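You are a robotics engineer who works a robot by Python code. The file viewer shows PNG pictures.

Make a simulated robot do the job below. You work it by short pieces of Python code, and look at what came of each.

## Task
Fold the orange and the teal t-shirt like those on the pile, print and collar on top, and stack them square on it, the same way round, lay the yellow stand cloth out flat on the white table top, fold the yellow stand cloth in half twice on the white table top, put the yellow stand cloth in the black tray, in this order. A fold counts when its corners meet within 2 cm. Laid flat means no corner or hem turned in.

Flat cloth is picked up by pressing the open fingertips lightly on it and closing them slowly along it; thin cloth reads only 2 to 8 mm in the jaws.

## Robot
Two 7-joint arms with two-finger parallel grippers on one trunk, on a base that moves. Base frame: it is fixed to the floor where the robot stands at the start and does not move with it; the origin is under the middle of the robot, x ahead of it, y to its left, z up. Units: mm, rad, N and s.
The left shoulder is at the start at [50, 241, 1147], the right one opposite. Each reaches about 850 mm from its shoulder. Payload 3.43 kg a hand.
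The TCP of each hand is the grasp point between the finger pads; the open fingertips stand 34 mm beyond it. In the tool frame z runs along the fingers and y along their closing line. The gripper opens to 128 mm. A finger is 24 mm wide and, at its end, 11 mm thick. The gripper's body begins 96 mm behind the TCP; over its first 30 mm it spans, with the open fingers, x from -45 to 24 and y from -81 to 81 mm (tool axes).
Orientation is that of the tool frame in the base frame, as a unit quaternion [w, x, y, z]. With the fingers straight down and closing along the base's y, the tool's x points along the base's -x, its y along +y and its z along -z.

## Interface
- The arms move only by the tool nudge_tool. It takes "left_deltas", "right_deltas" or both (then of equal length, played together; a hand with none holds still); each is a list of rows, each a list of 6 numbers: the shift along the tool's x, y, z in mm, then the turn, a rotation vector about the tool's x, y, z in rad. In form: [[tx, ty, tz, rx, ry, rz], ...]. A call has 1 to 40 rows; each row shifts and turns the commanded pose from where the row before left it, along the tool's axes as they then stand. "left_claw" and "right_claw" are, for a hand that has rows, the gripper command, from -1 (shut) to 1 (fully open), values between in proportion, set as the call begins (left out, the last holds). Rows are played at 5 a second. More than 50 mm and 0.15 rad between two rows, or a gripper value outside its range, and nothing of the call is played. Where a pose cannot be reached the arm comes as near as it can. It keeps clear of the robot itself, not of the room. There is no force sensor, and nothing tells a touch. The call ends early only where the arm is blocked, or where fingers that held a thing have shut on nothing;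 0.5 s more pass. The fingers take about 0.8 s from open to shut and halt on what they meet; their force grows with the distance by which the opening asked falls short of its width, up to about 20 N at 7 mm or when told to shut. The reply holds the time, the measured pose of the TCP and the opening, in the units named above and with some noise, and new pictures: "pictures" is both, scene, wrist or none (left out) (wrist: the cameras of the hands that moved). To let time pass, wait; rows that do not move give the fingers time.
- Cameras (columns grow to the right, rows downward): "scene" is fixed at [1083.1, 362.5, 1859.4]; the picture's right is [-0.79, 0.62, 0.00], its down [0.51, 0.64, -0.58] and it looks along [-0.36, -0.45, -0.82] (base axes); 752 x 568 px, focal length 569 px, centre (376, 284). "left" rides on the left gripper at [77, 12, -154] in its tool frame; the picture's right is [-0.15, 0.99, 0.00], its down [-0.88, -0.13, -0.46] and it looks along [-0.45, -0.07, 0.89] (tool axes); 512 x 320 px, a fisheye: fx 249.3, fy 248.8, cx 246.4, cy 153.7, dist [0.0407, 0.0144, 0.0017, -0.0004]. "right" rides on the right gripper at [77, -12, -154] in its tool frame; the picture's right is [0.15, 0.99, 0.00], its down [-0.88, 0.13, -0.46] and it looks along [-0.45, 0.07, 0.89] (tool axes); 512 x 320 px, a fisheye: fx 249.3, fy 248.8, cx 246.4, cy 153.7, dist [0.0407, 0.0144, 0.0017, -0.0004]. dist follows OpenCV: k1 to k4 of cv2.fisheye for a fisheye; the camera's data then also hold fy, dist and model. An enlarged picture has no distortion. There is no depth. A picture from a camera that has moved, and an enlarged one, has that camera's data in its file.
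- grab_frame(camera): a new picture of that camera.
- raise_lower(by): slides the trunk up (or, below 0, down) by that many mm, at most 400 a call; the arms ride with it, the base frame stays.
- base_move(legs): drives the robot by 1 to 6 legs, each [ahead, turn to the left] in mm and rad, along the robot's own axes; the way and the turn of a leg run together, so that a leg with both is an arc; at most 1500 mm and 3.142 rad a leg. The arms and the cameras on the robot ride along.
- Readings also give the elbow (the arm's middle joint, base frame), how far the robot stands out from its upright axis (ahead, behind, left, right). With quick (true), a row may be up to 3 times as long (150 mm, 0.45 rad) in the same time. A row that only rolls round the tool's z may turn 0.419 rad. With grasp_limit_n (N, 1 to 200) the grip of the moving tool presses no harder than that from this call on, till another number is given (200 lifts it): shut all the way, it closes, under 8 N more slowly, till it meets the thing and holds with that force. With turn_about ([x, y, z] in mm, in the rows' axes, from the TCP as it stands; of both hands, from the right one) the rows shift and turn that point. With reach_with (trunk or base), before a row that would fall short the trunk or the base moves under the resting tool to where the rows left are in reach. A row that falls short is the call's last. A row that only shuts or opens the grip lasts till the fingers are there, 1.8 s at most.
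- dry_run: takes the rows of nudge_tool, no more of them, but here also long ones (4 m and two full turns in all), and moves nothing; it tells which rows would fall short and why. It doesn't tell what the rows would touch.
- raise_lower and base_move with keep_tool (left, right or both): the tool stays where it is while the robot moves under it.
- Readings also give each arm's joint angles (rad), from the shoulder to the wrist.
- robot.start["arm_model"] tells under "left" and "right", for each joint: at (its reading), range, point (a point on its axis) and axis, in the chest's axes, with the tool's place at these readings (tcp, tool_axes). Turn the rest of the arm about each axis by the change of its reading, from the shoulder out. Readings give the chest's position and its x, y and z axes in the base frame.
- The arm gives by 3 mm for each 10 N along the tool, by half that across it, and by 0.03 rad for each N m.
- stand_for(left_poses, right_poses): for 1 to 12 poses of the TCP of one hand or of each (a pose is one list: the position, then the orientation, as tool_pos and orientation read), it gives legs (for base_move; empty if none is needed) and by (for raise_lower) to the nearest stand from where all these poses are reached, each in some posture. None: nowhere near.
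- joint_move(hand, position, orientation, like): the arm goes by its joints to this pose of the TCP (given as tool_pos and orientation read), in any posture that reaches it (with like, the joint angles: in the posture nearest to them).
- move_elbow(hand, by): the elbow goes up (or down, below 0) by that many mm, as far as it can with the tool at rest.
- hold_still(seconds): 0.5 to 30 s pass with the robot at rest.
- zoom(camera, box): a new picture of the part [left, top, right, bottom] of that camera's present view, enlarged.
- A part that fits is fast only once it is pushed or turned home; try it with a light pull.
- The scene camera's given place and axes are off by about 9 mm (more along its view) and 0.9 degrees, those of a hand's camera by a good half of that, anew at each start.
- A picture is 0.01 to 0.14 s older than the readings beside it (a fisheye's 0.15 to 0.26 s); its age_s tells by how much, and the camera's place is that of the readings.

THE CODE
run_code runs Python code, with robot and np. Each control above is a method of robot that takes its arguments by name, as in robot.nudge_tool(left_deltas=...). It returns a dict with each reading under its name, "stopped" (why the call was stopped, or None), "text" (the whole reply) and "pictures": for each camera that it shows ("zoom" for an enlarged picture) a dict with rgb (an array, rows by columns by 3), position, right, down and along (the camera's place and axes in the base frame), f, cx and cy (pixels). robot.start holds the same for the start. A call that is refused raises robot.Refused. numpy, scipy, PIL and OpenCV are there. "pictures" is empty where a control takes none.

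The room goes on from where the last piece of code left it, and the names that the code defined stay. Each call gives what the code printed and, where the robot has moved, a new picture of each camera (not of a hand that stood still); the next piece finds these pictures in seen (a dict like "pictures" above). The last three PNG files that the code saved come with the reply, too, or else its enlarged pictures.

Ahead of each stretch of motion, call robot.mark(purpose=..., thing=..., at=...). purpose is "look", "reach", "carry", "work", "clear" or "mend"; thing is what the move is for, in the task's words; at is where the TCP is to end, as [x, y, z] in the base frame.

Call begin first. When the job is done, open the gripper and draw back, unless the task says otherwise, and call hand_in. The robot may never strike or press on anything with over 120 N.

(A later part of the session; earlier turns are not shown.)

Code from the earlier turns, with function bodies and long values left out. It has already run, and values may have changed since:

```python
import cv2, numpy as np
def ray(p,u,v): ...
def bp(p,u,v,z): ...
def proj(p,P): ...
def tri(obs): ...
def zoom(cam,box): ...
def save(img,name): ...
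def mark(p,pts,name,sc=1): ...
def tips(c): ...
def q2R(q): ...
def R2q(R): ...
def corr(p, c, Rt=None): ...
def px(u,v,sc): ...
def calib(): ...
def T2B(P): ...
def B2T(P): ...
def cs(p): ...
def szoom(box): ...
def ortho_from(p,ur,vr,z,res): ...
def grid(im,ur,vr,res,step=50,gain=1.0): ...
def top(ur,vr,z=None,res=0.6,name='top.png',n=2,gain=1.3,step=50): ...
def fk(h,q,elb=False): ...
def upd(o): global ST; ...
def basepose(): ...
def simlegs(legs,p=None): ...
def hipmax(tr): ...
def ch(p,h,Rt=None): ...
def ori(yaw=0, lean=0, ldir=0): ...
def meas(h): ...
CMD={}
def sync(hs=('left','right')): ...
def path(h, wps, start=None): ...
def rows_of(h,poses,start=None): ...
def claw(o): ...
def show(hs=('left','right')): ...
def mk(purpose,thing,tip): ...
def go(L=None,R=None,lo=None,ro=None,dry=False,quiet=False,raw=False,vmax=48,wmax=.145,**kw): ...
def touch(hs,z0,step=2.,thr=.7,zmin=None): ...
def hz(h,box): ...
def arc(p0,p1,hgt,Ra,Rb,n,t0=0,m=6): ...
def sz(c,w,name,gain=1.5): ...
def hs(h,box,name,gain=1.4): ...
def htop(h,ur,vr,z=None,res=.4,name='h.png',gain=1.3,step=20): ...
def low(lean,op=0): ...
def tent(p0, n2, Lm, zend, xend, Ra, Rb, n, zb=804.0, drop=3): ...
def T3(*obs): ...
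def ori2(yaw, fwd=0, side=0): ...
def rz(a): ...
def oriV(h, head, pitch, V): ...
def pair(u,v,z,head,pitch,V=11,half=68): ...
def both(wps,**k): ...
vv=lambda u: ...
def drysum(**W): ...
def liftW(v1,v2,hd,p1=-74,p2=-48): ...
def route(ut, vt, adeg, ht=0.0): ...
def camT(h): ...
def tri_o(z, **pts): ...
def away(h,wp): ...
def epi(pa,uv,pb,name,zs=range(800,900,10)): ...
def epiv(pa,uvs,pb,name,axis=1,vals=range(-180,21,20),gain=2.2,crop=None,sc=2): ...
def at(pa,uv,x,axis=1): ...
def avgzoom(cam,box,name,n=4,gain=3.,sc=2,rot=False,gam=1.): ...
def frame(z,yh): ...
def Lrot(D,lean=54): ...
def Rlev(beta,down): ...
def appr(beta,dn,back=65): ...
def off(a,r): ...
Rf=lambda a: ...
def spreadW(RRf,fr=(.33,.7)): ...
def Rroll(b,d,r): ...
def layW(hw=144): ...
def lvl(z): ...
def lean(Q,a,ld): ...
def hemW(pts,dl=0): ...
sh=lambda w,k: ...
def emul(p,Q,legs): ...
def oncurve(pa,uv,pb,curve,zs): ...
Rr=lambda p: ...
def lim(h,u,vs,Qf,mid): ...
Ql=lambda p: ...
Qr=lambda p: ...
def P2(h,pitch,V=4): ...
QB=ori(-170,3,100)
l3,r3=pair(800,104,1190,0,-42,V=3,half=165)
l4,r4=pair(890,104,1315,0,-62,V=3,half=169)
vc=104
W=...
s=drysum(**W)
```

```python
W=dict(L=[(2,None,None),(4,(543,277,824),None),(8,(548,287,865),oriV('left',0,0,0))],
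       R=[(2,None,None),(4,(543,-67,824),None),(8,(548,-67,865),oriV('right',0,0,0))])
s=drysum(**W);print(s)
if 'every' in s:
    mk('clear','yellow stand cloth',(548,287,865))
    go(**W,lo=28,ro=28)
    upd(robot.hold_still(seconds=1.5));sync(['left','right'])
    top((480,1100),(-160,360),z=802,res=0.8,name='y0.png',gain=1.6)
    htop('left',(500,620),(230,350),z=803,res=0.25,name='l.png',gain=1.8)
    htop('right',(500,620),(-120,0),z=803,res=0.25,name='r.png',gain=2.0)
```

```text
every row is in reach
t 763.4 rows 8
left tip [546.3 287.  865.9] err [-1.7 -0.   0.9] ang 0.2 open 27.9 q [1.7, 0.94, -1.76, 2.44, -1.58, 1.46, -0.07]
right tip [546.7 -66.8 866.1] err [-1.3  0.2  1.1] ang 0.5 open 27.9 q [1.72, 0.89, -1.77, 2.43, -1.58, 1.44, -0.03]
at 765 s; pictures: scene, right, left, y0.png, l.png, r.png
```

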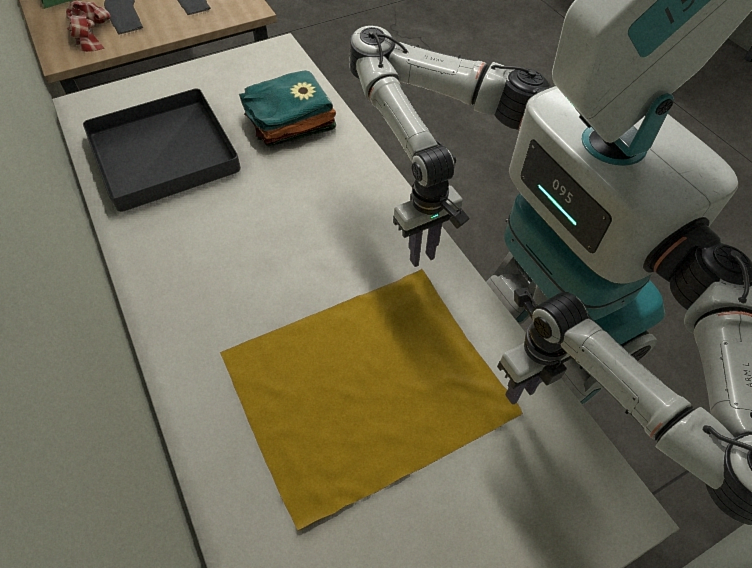

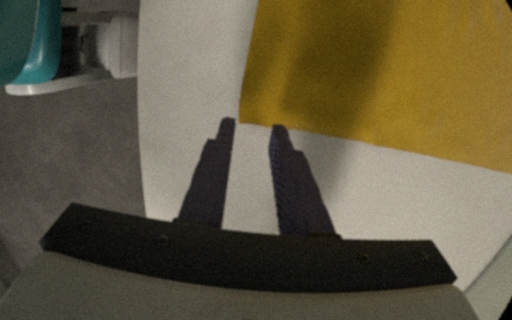

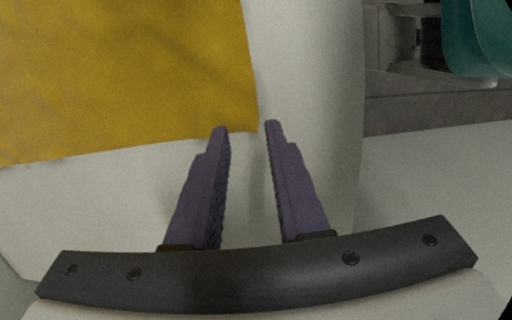

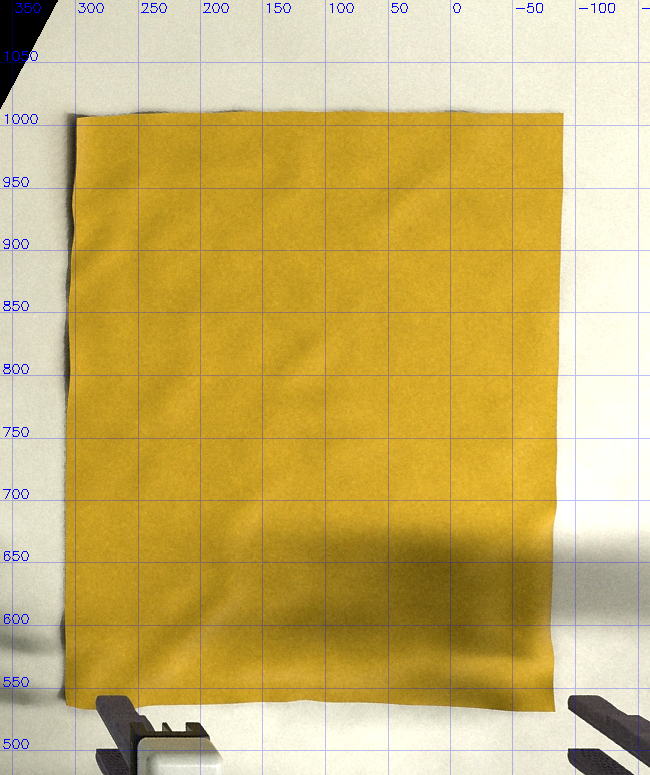

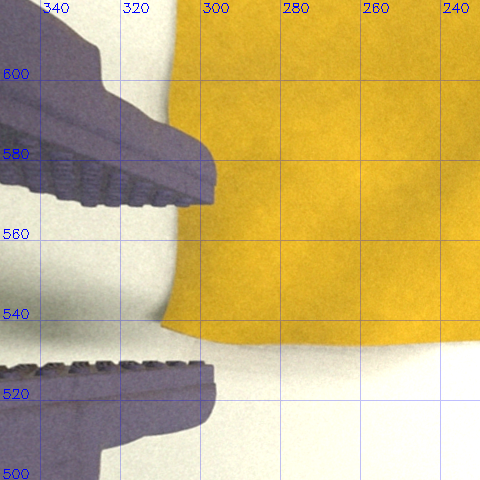

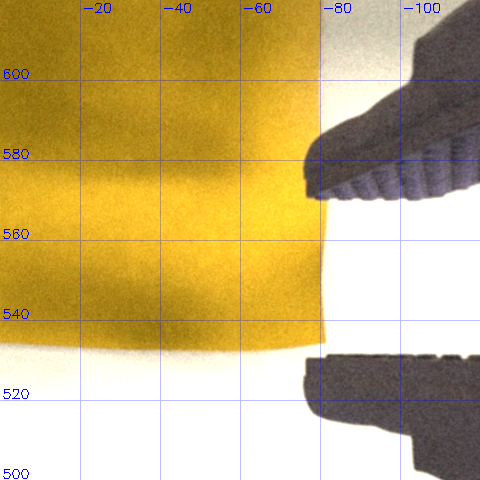

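```python
A=sz([545,290,805],55,'a.png',gain=1.8);Lz=hs('left',[215,80,285,150],'l.png',gain=1.9)
print(at(A,(376,284),803,2))
```

```text
[543.5 290.2 803. ]
at 765 s; pictures: a.png, l.png
```

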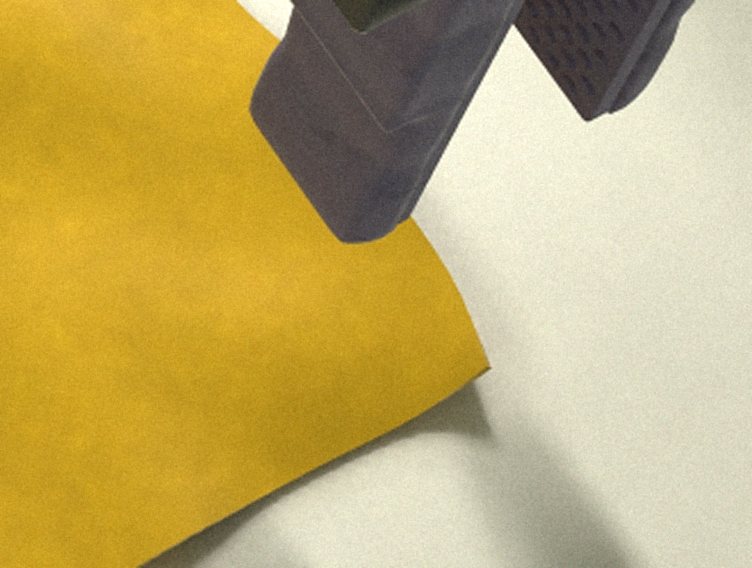

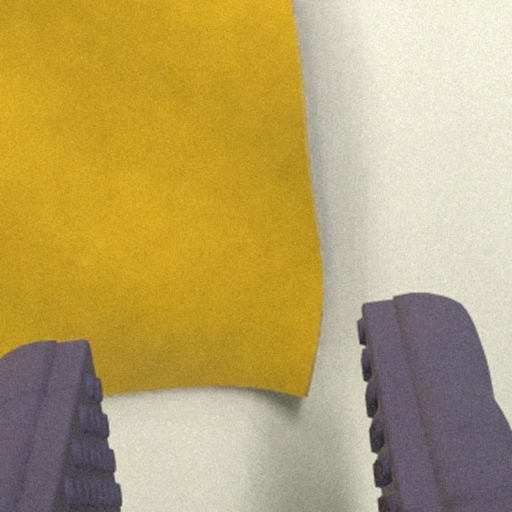

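```python
A2=sz([550,-60,805],55,'a2.png',gain=1.6);C=hs('right',[215,75,285,145],'r.png',gain=1.7)
```

```text
at 765 s; pictures: a2.png, r.png
```

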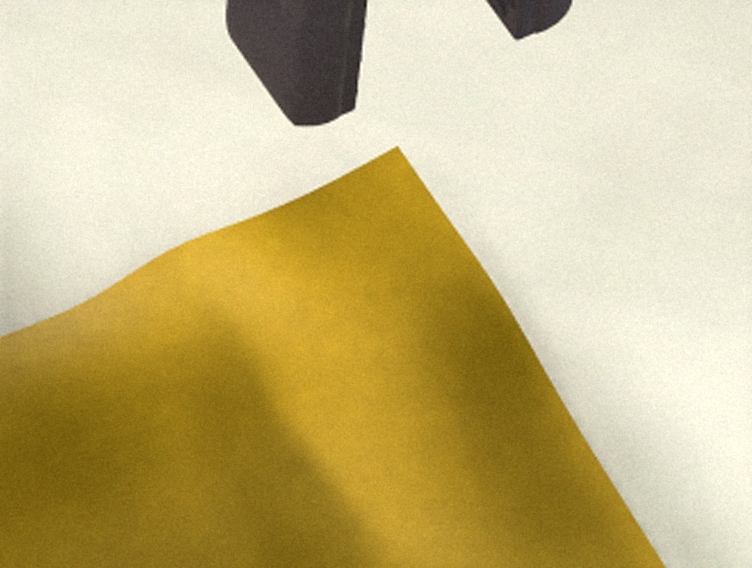

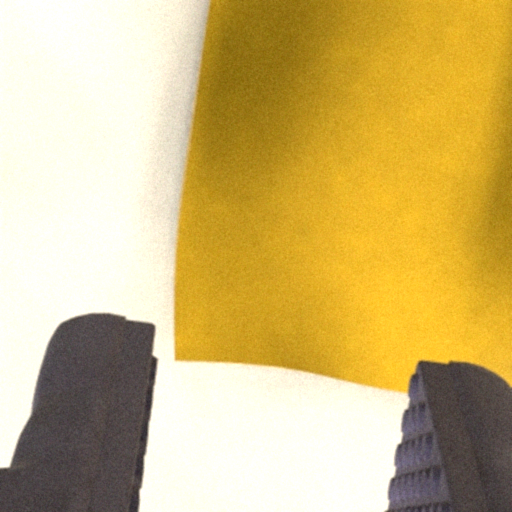

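```python
print(T3((A,490,368),(Lz,308,396)),T3((A2,398,147),(C,175,360)))
Lc=[(308,396),(318,350),(323,290),(315,200),(305,100),(293,0)]
for uv in [(475,325),(455,280),(430,240),(412,217),(270,33),(240,3)]:
    a=oncurve(A,uv,Lz,Lc,np.arange(795,830,.25));print(uv,round(a[0],1),a[1].round(1))
Cc=[(175,360),(175,300),(180,210),(193,110),(210,0)]
for uv in [(440,208),(480,265),(520,330),(580,430),(640,525)]:
    a=oncurve(A2,uv,C,Cc,np.arange(795,830,.25));print(uv,round(a[0],1),a[1].round(1))
```

```text
(array([538.1, 308.7, 806.2]), [np.float64(0.0), np.float64(0.0)]) (array([534.3, -78.9, 809.8]), [np.float64(0.2), np.float64(0.2)])
(475, 325) 0.2 [536.  302.5 806. ]
(455, 280) 0.1 [534.7 295.8 806.5]
(430, 240) 0.2 [534.  289.1 806. ]
(412, 217) 0.2 [533.9 284.8 805.2]
(270, 33) 12.9 [534.8 251.8 804.2]
(240, 3) 51.1 [538.3 247.4 809.5]
(440, 208) 0.7 [533.  -66.6 806.5]
(480, 265) 0.4 [532.4 -54.5 805. ]
(520, 330) 0.5 [532.5 -41.3 803. ]
(580, 430) 49.6 [530.5 -24.1 795. ]
(640, 525) 206.9 [531.7  -3.6 795. ]
at 765 s; pictures: none, as the robot has not moved
```

```python
mk('reach','yellow stand cloth',(547,294,802))
W=dict(L=[(3,(547,294,830),None),(7,(547.5,294,801),None)],R=[(3,(546,-66,830),None),(7,(546,-66,801),None)])
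s=drysum(**W);print(s)
if 'every' in s:
    go(**W)
    go(L=[(5,None,None)],R=[(5,None,None)],lo=0,ro=0,grasp_limit_n=7)
    go(L=[(2,None,None)],R=[(2,None,None)],lo=0,ro=0,grasp_limit_n=16)
    Lz=hs('left',[200,80,300,170],'l.png',gain=1.9)
    C=hs('right',[205,80,305,170],'r.png',gain=2.0)
    A=sz([560,110,810],270,'a.png',gain=1.8)
```

```text
every row is in reach
t 766.8 rows 7
left tip [547.7 294.2 802.4] err [0.2 0.2 1.4] ang 0.2 open 27.9 q [1.53, 0.94, -1.88, 2.4, -1.83, 1.36, -0.08]
right tip [546.3 -66.4 803.1] err [ 0.3 -0.4  2.1] ang 0.6 open 27.9 q [1.56, 0.85, -1.9, 2.39, -1.82, 1.35, -0.0]
t 769.9 rows 5
left tip [548.3 293.2 802.5] err [ 0.8 -0.8  1.5] ang 0.4 open 2.7 q [1.53, 0.94, -1.87, 2.4, -1.84, 1.36, -0.08]
right tip [546.6 -65.8 803.3] err [0.6 0.2 2.3] ang 0.3 open 2.7 q [1.56, 0.85, -1.9, 2.38, -1.82, 1.35, -0.0]
t 770.6 rows 2
left tip [548.3 293.1 802.5] err [ 0.8 -0.9  1.5] ang 0.3 open 2.4 q [1.53, 0.93, -1.87, 2.4, -1.83, 1.37, -0.08]
right tip [546.6 -65.9 803.3] err [0.6 0.1 2.3] ang 0.4 open 2.4 q [1.56, 0.85, -1.9, 2.39, -1.83, 1.35, -0.0]
at 771 s; pictures: scene, right, left, l.png, r.png, a.png
```

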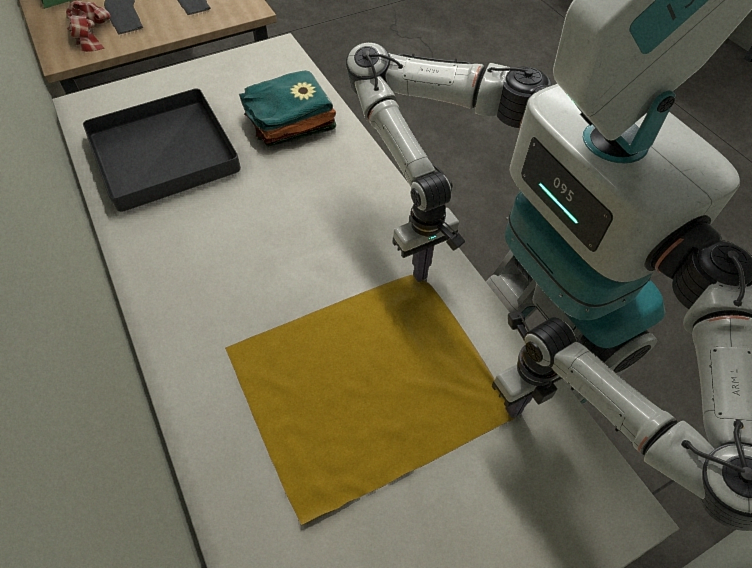

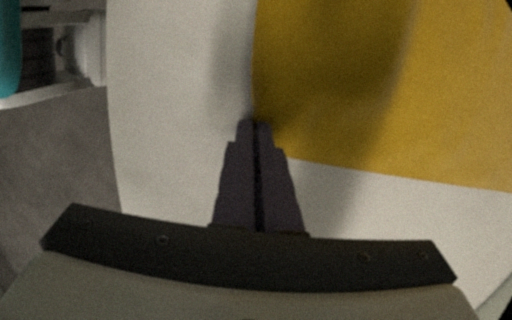

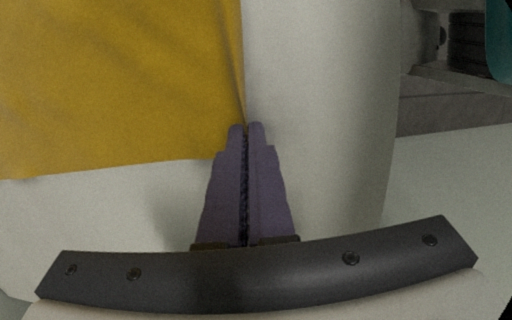

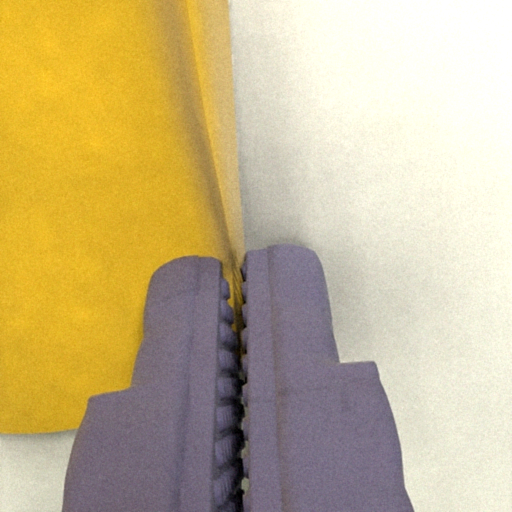

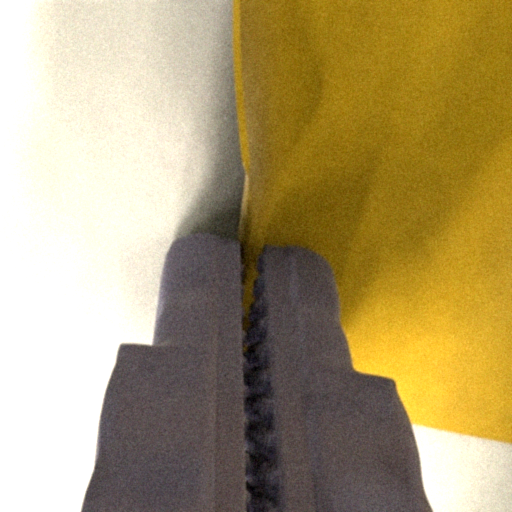

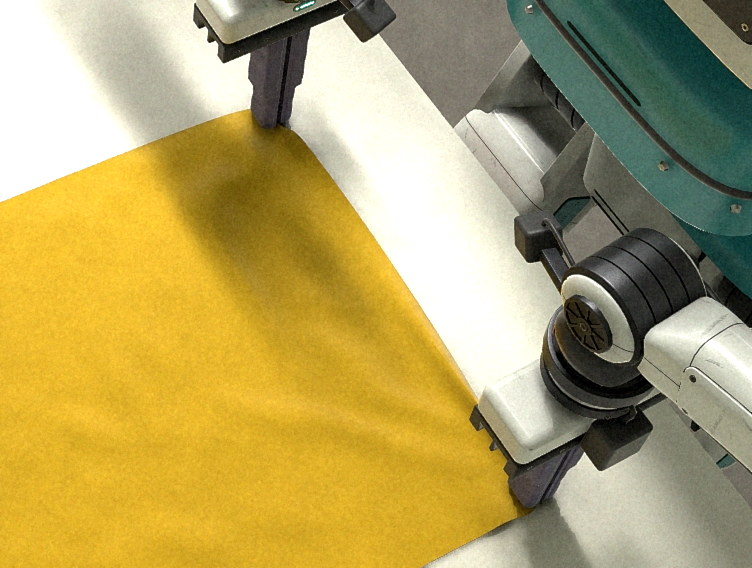

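```python
vc=142;hf=179
W=both([(2,547,114,803,0,0),(6,548,122,855,0,0),(11,542,136,930,0,4),(16,530,vc,1000,0,8),(20,514,vc,1058,0,10),(22,518,vc,1058,0,10),(27,553,vc,1014,0,10)],V=0,half=hf)
W['L'][0]=(2,CMD['left'][0]+[0,0,4],None);W['R'][0]=(2,CMD['right'][0]+[0,0,4],None)
s=drysum(**W);print(s)
if 'every' in s:
    mk('work','yellow stand cloth',(553,vc,1014))
    go(**W)
    top((480,860),(-130,400),z=802,res=0.6,name='y0.png',gain=1.7)
    Lz=hs('left',[170,40,310,170],'l.png',gain=2.0)
    C=hs('right',[195,40,335,170],'r.png',gain=2.2)
```

```text
every row is in reach
t 776.4 rows 27
left tip [ 554.   321.2 1013.7] err [ 1.   0.2 -0.3] ang 0.3 open 2.4 q [1.94, 0.98, -1.52, 2.17, -1.03, 1.8, -0.31]
right tip [ 553.5  -36.1 1013.6] err [ 0.5  0.9 -0.4] ang 0.4 open 2.4 q [1.92, 0.72, -1.5, 2.11, -1.02, 1.72, -0.13]
at 777 s; pictures: scene, right, left, y0.png, l.png, r.png
```

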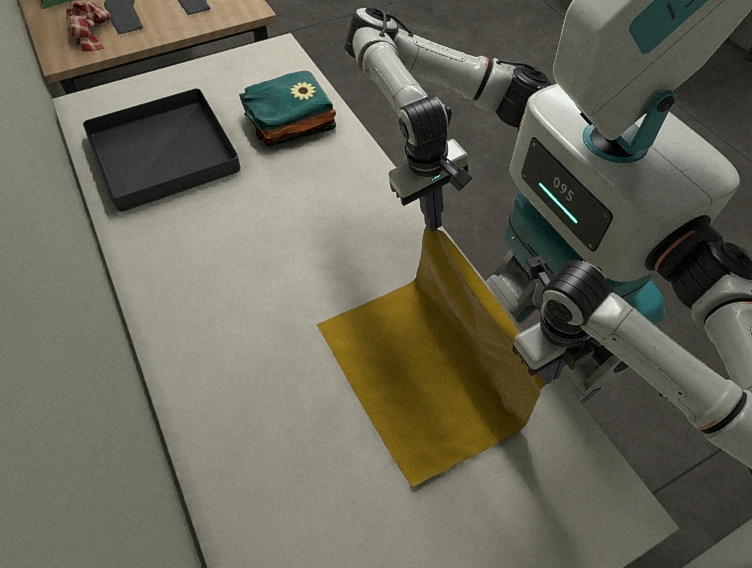

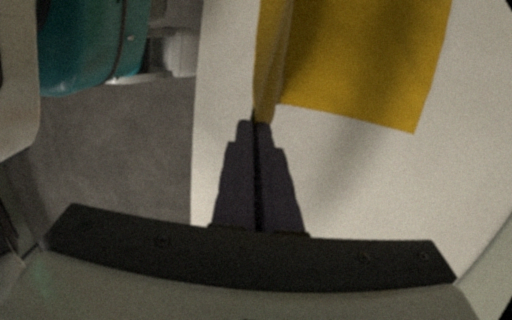

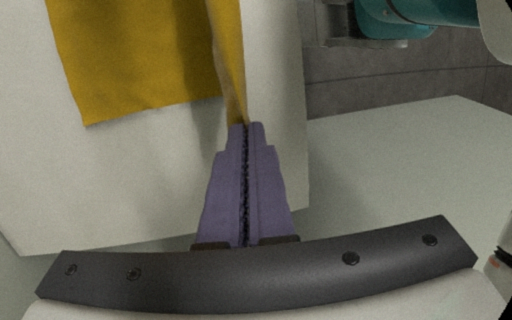

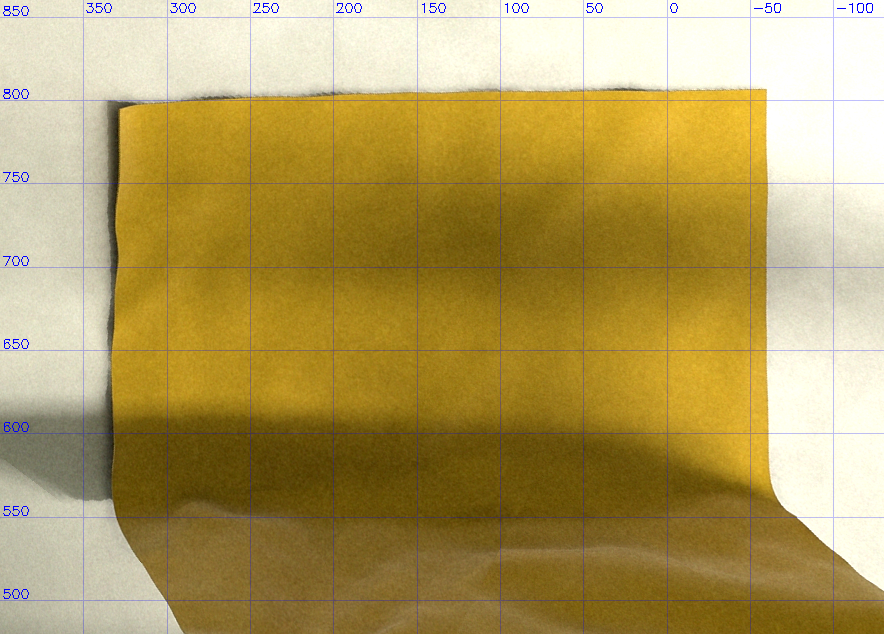

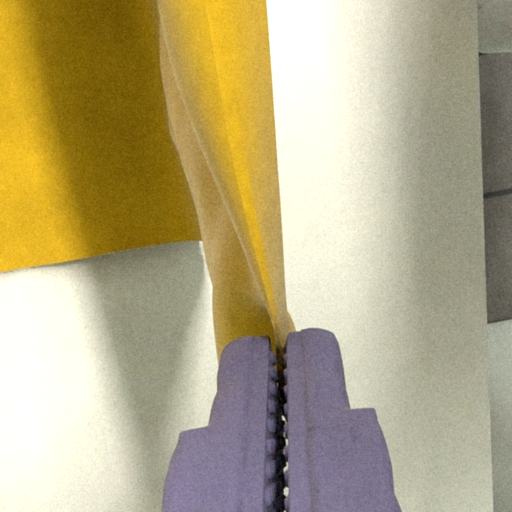

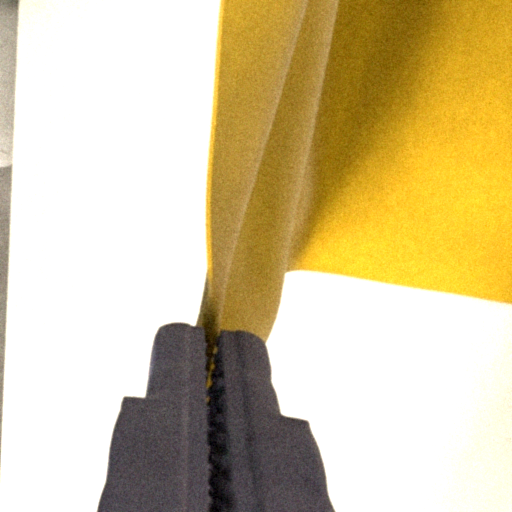

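```python
W=dict(L=[(5,(622,319,958),Ql(13)),(10,(697,318,885),Ql(20)),(14,(750,317,838),Ql(24)),(17,(769,317,820),Ql(25))],
       R=[(5,(628,-39,958),Qr(12)),(10,(704,-42,885),Qr(18)),(14,(757,-43,838),Qr(21)),(17,(776,-43,820),Qr(22))])
s=drysum(**W);print(s)
if 'every' in s:
    mk('work','yellow stand cloth',(776,-43,820))
    go(**W)
    top((500,860),(-130,400),z=804,res=0.6,name='y0.png',gain=1.7)
    htop('left',(520,840),(180,380),z=804,res=0.4,name='l.png',gain=1.9)
    htop('right',(520,840),(-110,90),z=804,res=0.4,name='r.png',gain=2.1)
```

```text
every row is in reach
t 780.7 rows 17
left tip [769.1 316.3 819.9] err [ 0.1 -0.7 -0.1] ang 0.2 open 2.4 q [1.48, 0.32, -1.73, 0.75, -1.31, 1.77, -1.13]
right tip [775.6 -42.2 819.8] err [-0.4  0.8 -0.2] ang 0.6 open 2.0 q [1.48, 0.2, -1.72, 0.75, -1.32, 1.72, -1.02]
at 781 s; pictures: scene, right, left, y0.png, l.png, r.png
```

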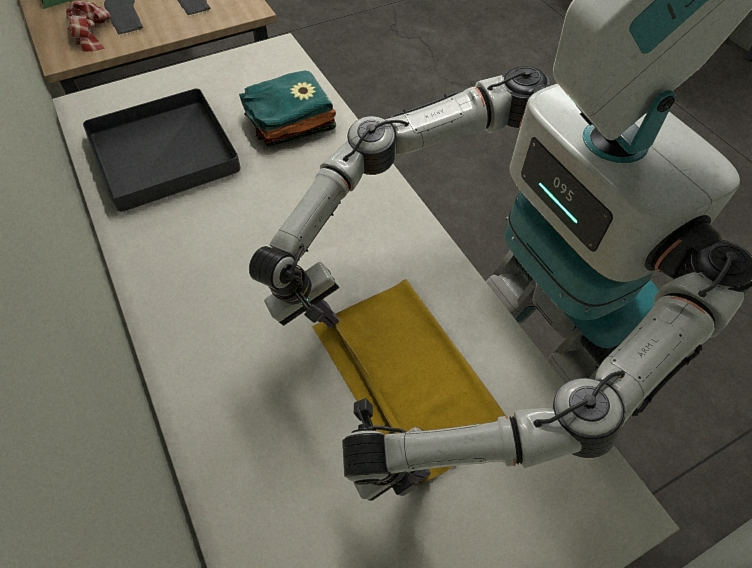

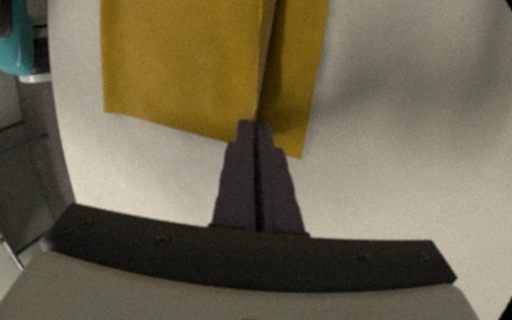

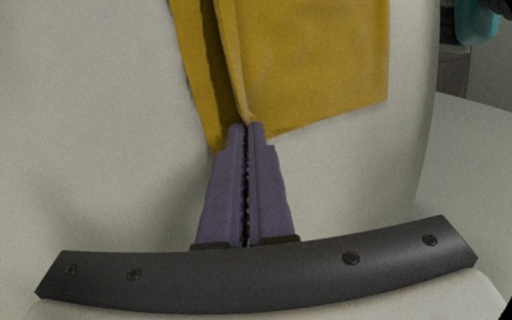

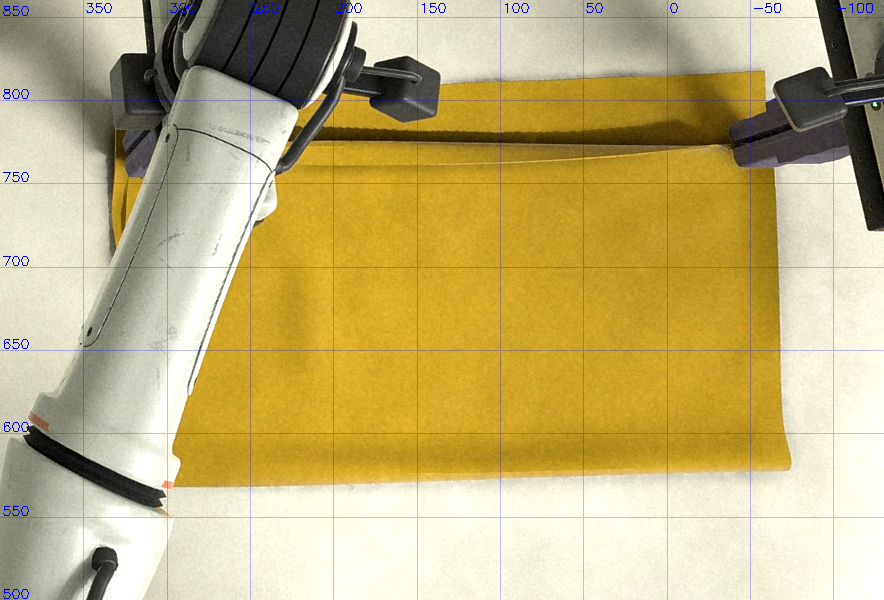

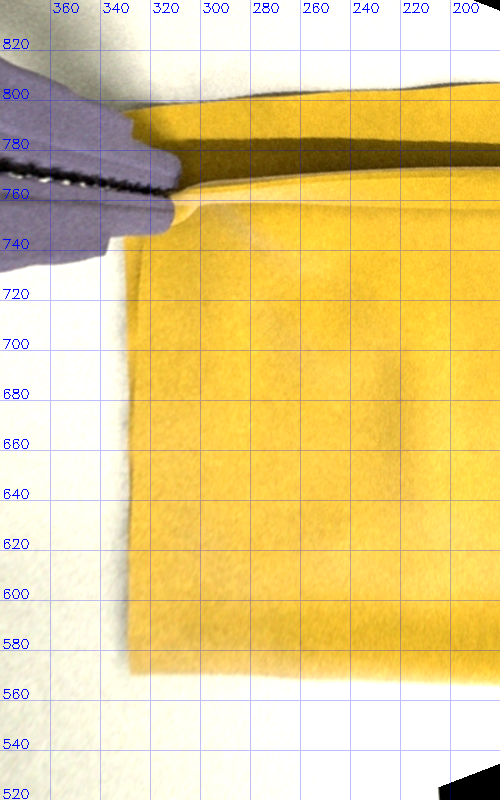

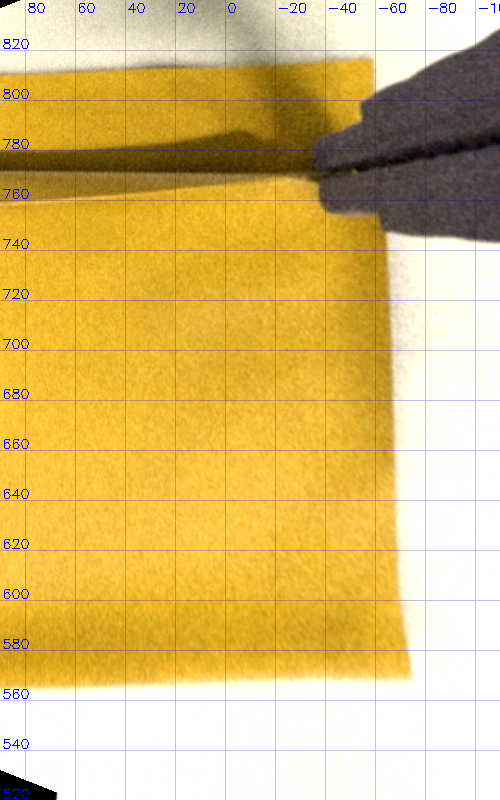

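```python
Lz=hs('left',[185,30,305,180],'l.png',gain=2.0)
C=hs('right',[205,30,325,180],'r.png',gain=2.2)
A=sz([775,60,815],150,'a.png',gain=1.9)
```

```text
at 781 s; pictures: l.png, r.png, a.png
```

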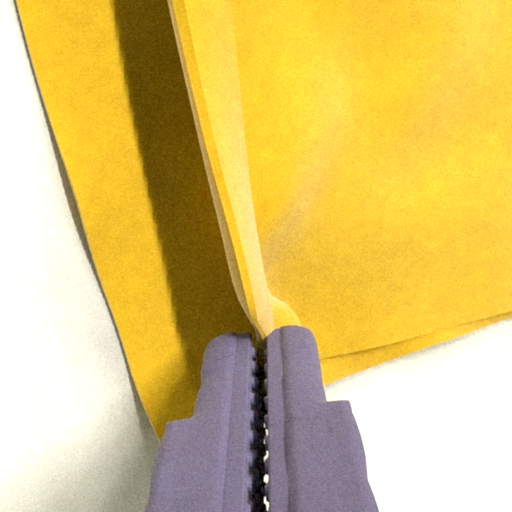

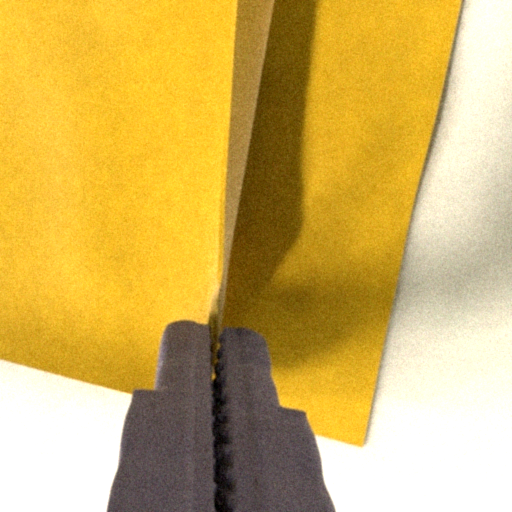

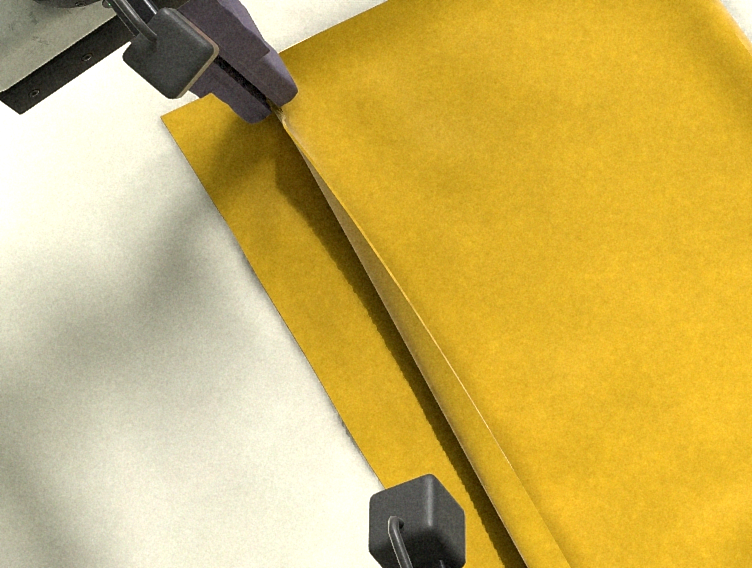

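```python
W=dict(L=[(2,None,None),(6,(788,316,845),Ql(22)),(10,(790,305,900),Ql(10))])
s=drysum(**W);print(s)
if 'every' in s:
    mk('clear','yellow stand cloth',(790,305,900))
    go(**W,lo=34)
    top((500,860),(-130,400),z=804,res=0.6,name='y0.png',gain=1.7)
    htop('left',(700,840),(180,380),z=804,res=0.3,name='l.png',gain=1.9)
    A=sz([785,320,808],50,'a.png',gain=1.9)
```

```text
every row is in reach
t 783.9 rows 10
left tip [790.8 305.1 899.7] err [ 0.8  0.1 -0.3] ang 0.1 open 34.3 q [1.68, 0.49, -1.72, 1.16, -1.34, 1.66, -0.91]
at 784 s; pictures: scene, left, y0.png, l.png, a.png
```

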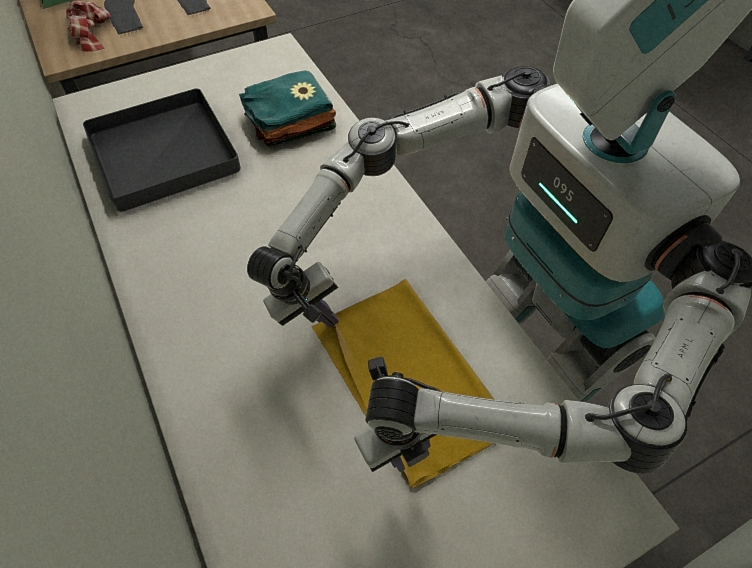

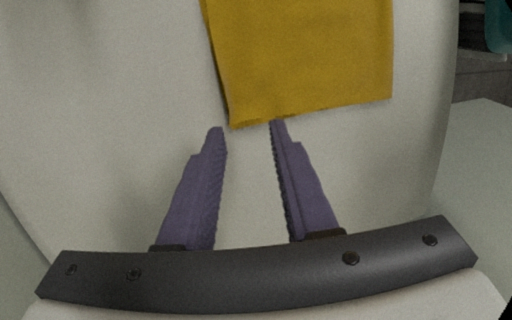

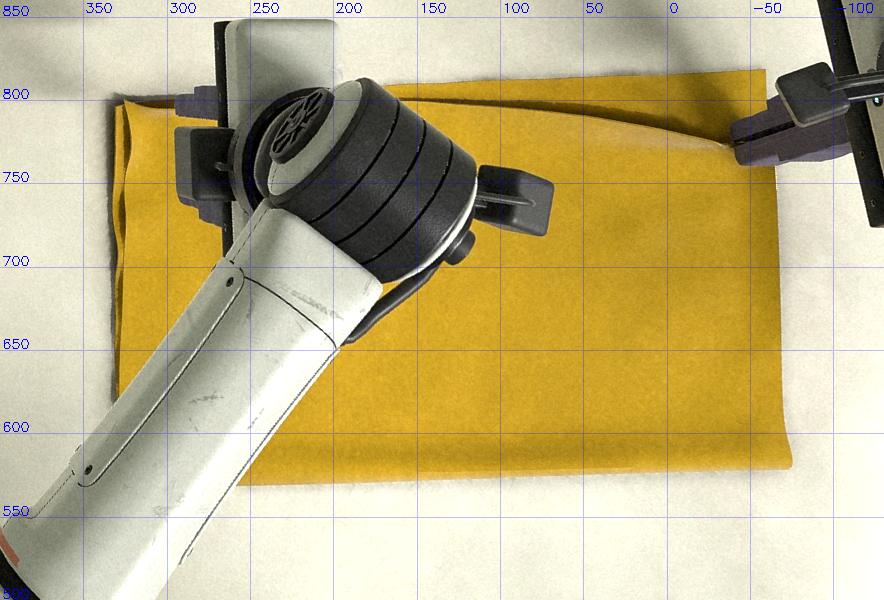

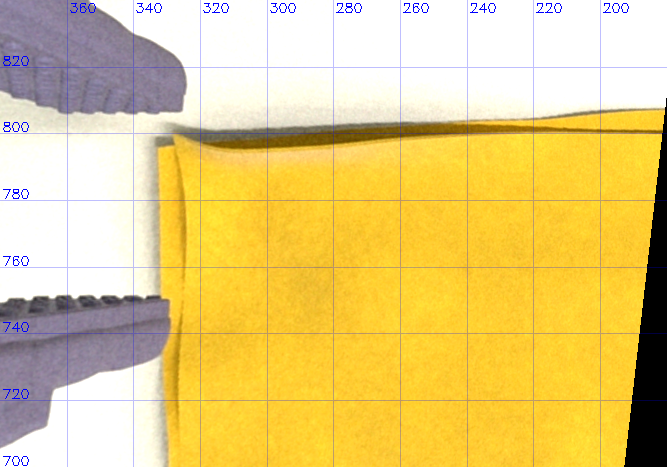

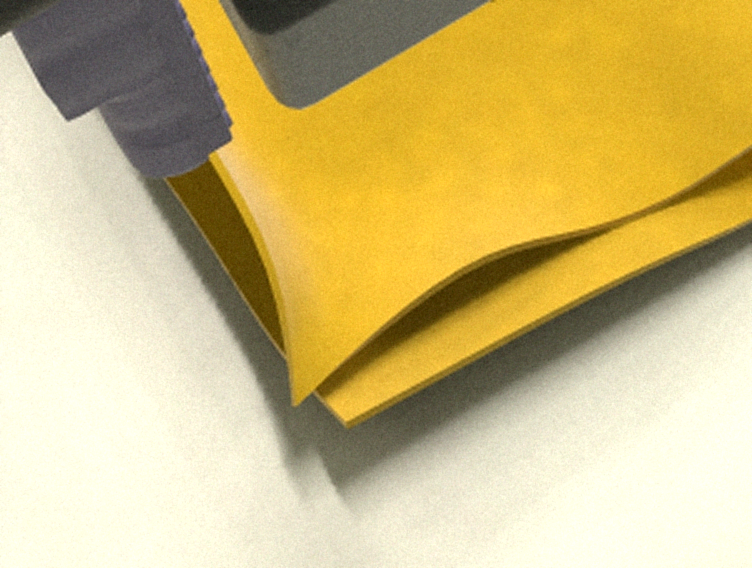

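```python
W=dict(R=[(3,(783,-40,836),Qr(19)),(7,(795,-38,824),Qr(17))])
s=drysum(**W);print(s)
if 'every' in s:
    mk('work','yellow stand cloth',(795,-38,824))
    go(**W)
    top((500,860),(-130,400),z=804,res=0.6,name='y0.png',gain=1.7)
    htop('left',(700,840),(180,380),z=804,res=0.3,name='l.png',gain=1.9)
    htop('right',(520,860),(-110,90),z=804,res=0.4,name='r.png',gain=2.1)
```

```text
every row is in reach
t 785.7 rows 7
right tip [794.6 -37.8 823.5] err [-0.4  0.2 -0.5] ang 0.3 open 2.0 q [1.5, 0.2, -1.72, 0.78, -1.35, 1.66, -1.0]
at 786 s; pictures: scene, right, y0.png, l.png, r.png
```

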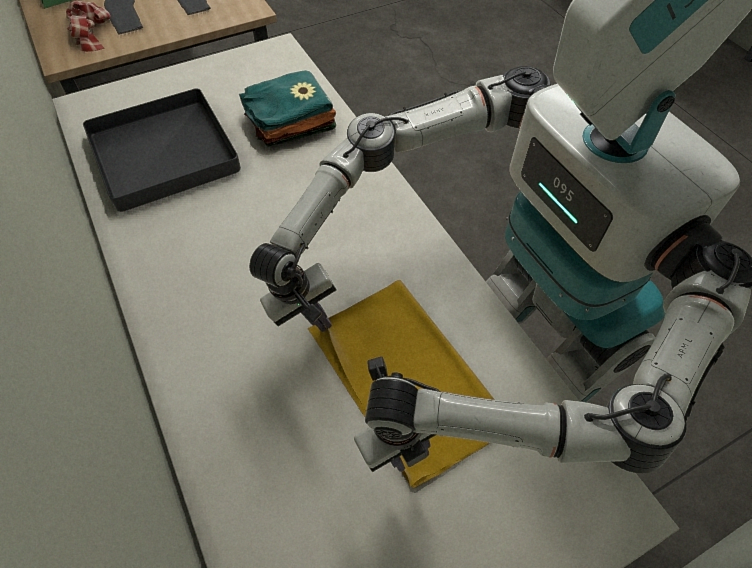

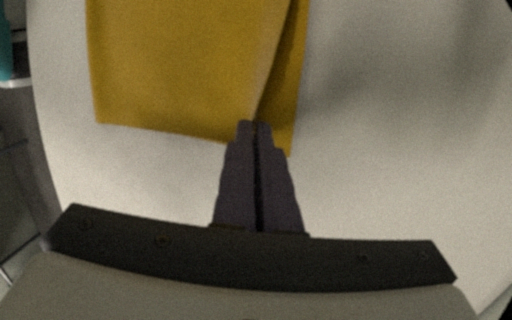

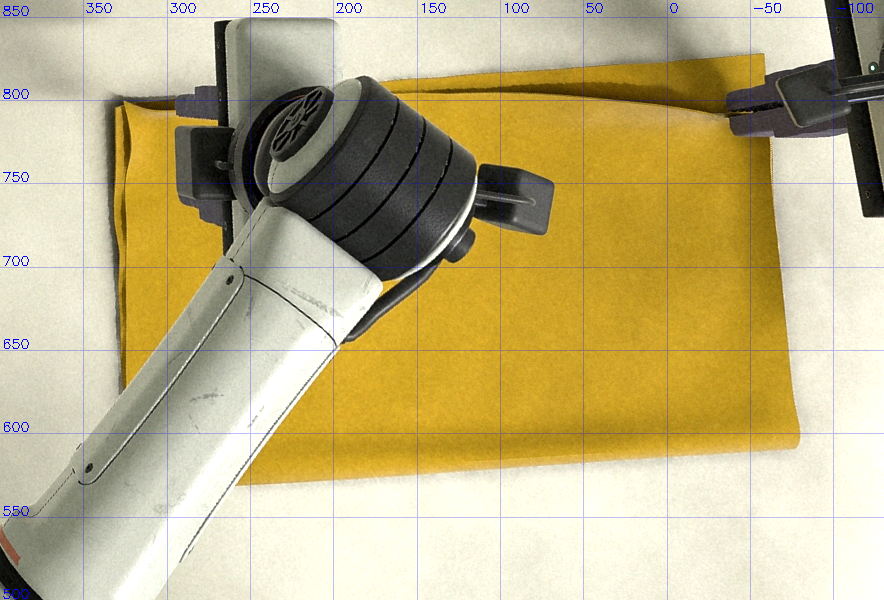

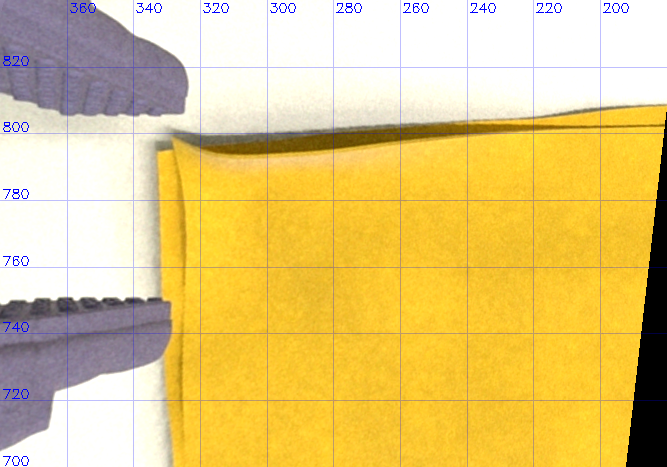

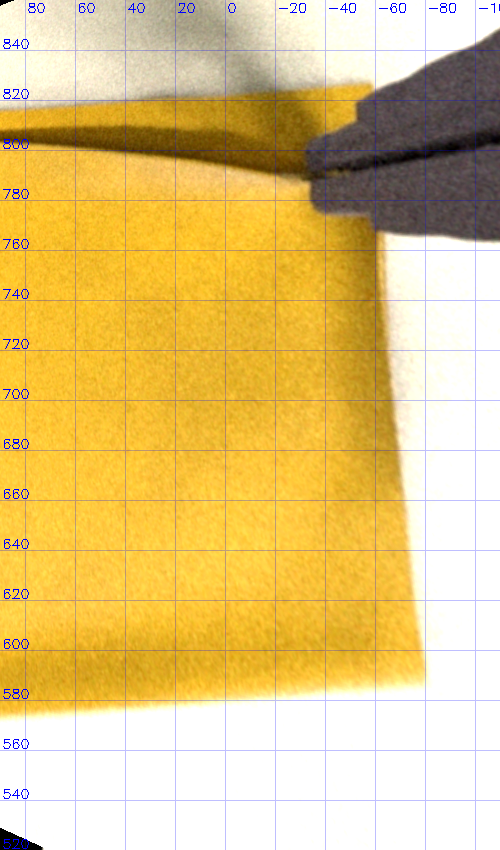

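```python
W=dict(R=[(2,None,None),(6,(812,-38,848),Qr(13)),(12,(805,-40,890),ori(-55,4,0))])
s=drysum(**W);print(s)
if 'every' in s:
    mk('clear','yellow stand cloth',(805,-40,890))
    go(**W,ro=34)
    top((500,860),(-130,400),z=804,res=0.6,name='y0.png',gain=1.7)
    A2=sz([810,-45,808],50,'a2.png',gain=1.8)
    C=hs('right',[230,80,300,145],'r.png',gain=2.0)
```

```text
every row is in reach
t 789.1 rows 12
right tip [805.  -39.6 890.3] err [-0.   0.4  0.3] ang 0.4 open 34.0 q [1.66, 0.39, -1.7, 1.2, -1.42, 1.57, -1.39]
at 789 s; pictures: scene, right, y0.png, a2.png, r.png
```

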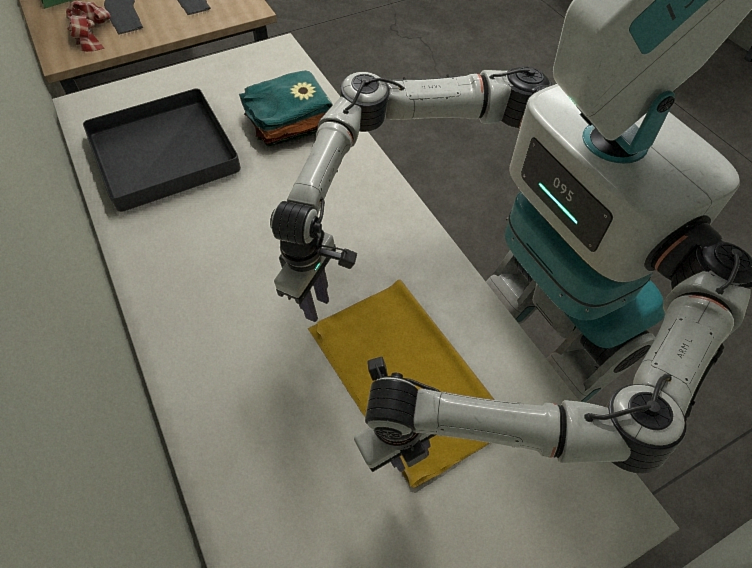

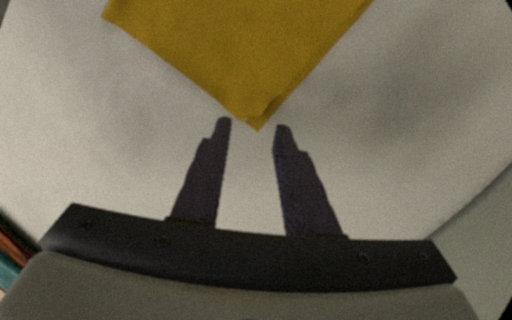

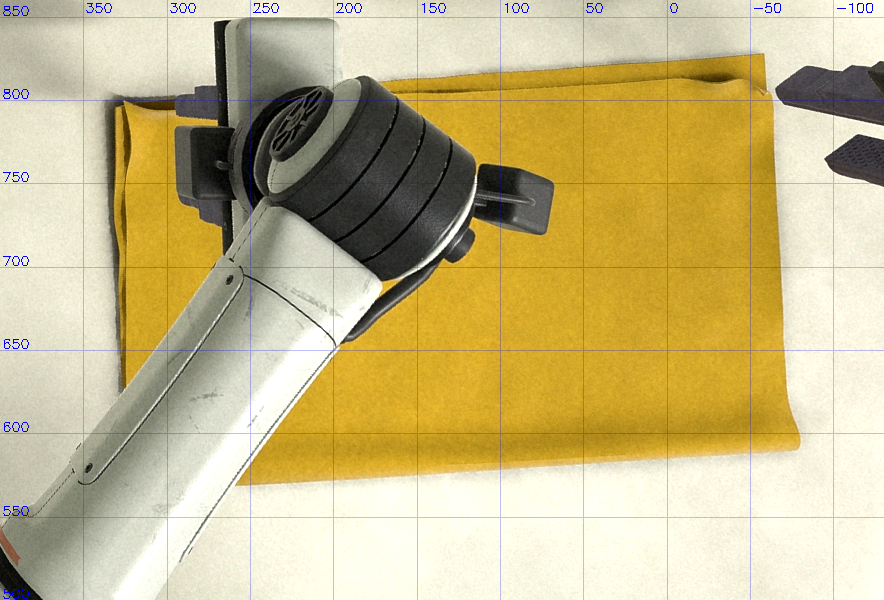

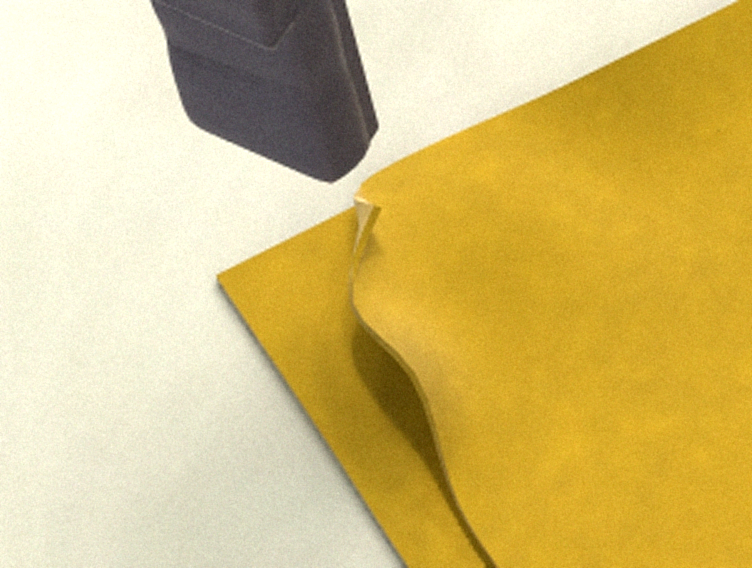

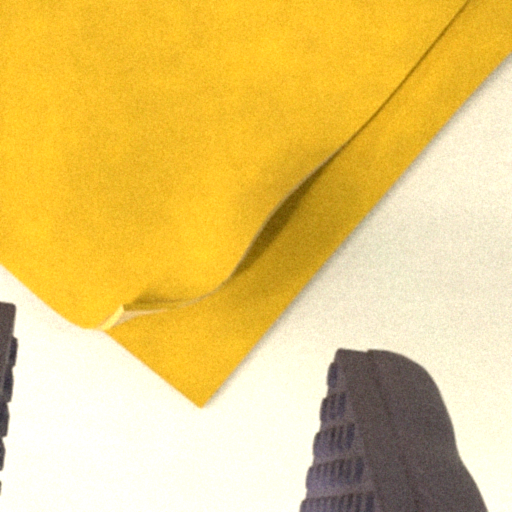

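```python
print(T3((A2,380,207),(C,124,305)))
Qs=ori(-28,3,200)
W=dict(R=[(6,(785,-44,825),Qs),(8,(788,-46,808),None),(12,(806,-54,806.5),None),(14,(811,-56,803),None),(17,None,None),(21,(811,-54,850),ori(-5,2,270))])
s=drysum(**W);print(s)
if 'every' in s:
    mk('work','yellow stand cloth',(811,-56,803))
    go(R=W['R'][:-1],ro=0)
    go(R=[(2,(811,-56,822),None)],quiet=True)
    go(R=[(5,(806,-42,860),oriV('right',94.5,-3,4))],ro=40)
    A2=sz([810,-45,808],50,'a2.png',gain=1.8)
    C=hs('right',[200,90,290,170],'r.png',gain=2.0)
    top((500,860),(-130,400),z=804,res=0.6,name='y0.png',gain=1.7)
```

```text
(array([804.4, -52.6, 812.7]), [np.float64(0.1), np.float64(0.1)])
every row is in reach
t 792.6 rows 17
right tip [810.2 -54.8 804.8] err [-0.8  1.2  1.8] ang 0.2 open 0.0 q [1.52, 0.49, -1.74, 1.34, -1.6, 1.33, -1.8]
t 794.8 rows 5
right tip [805.6 -40.9 860.3] err [-0.4  1.1  0.3] ang 0.4 open 40.1 q [1.58, 0.43, -1.66, 1.2, -1.45, 1.51, -2.45]
at 795 s; pictures: scene, right, a2.png, r.png, y0.png
```

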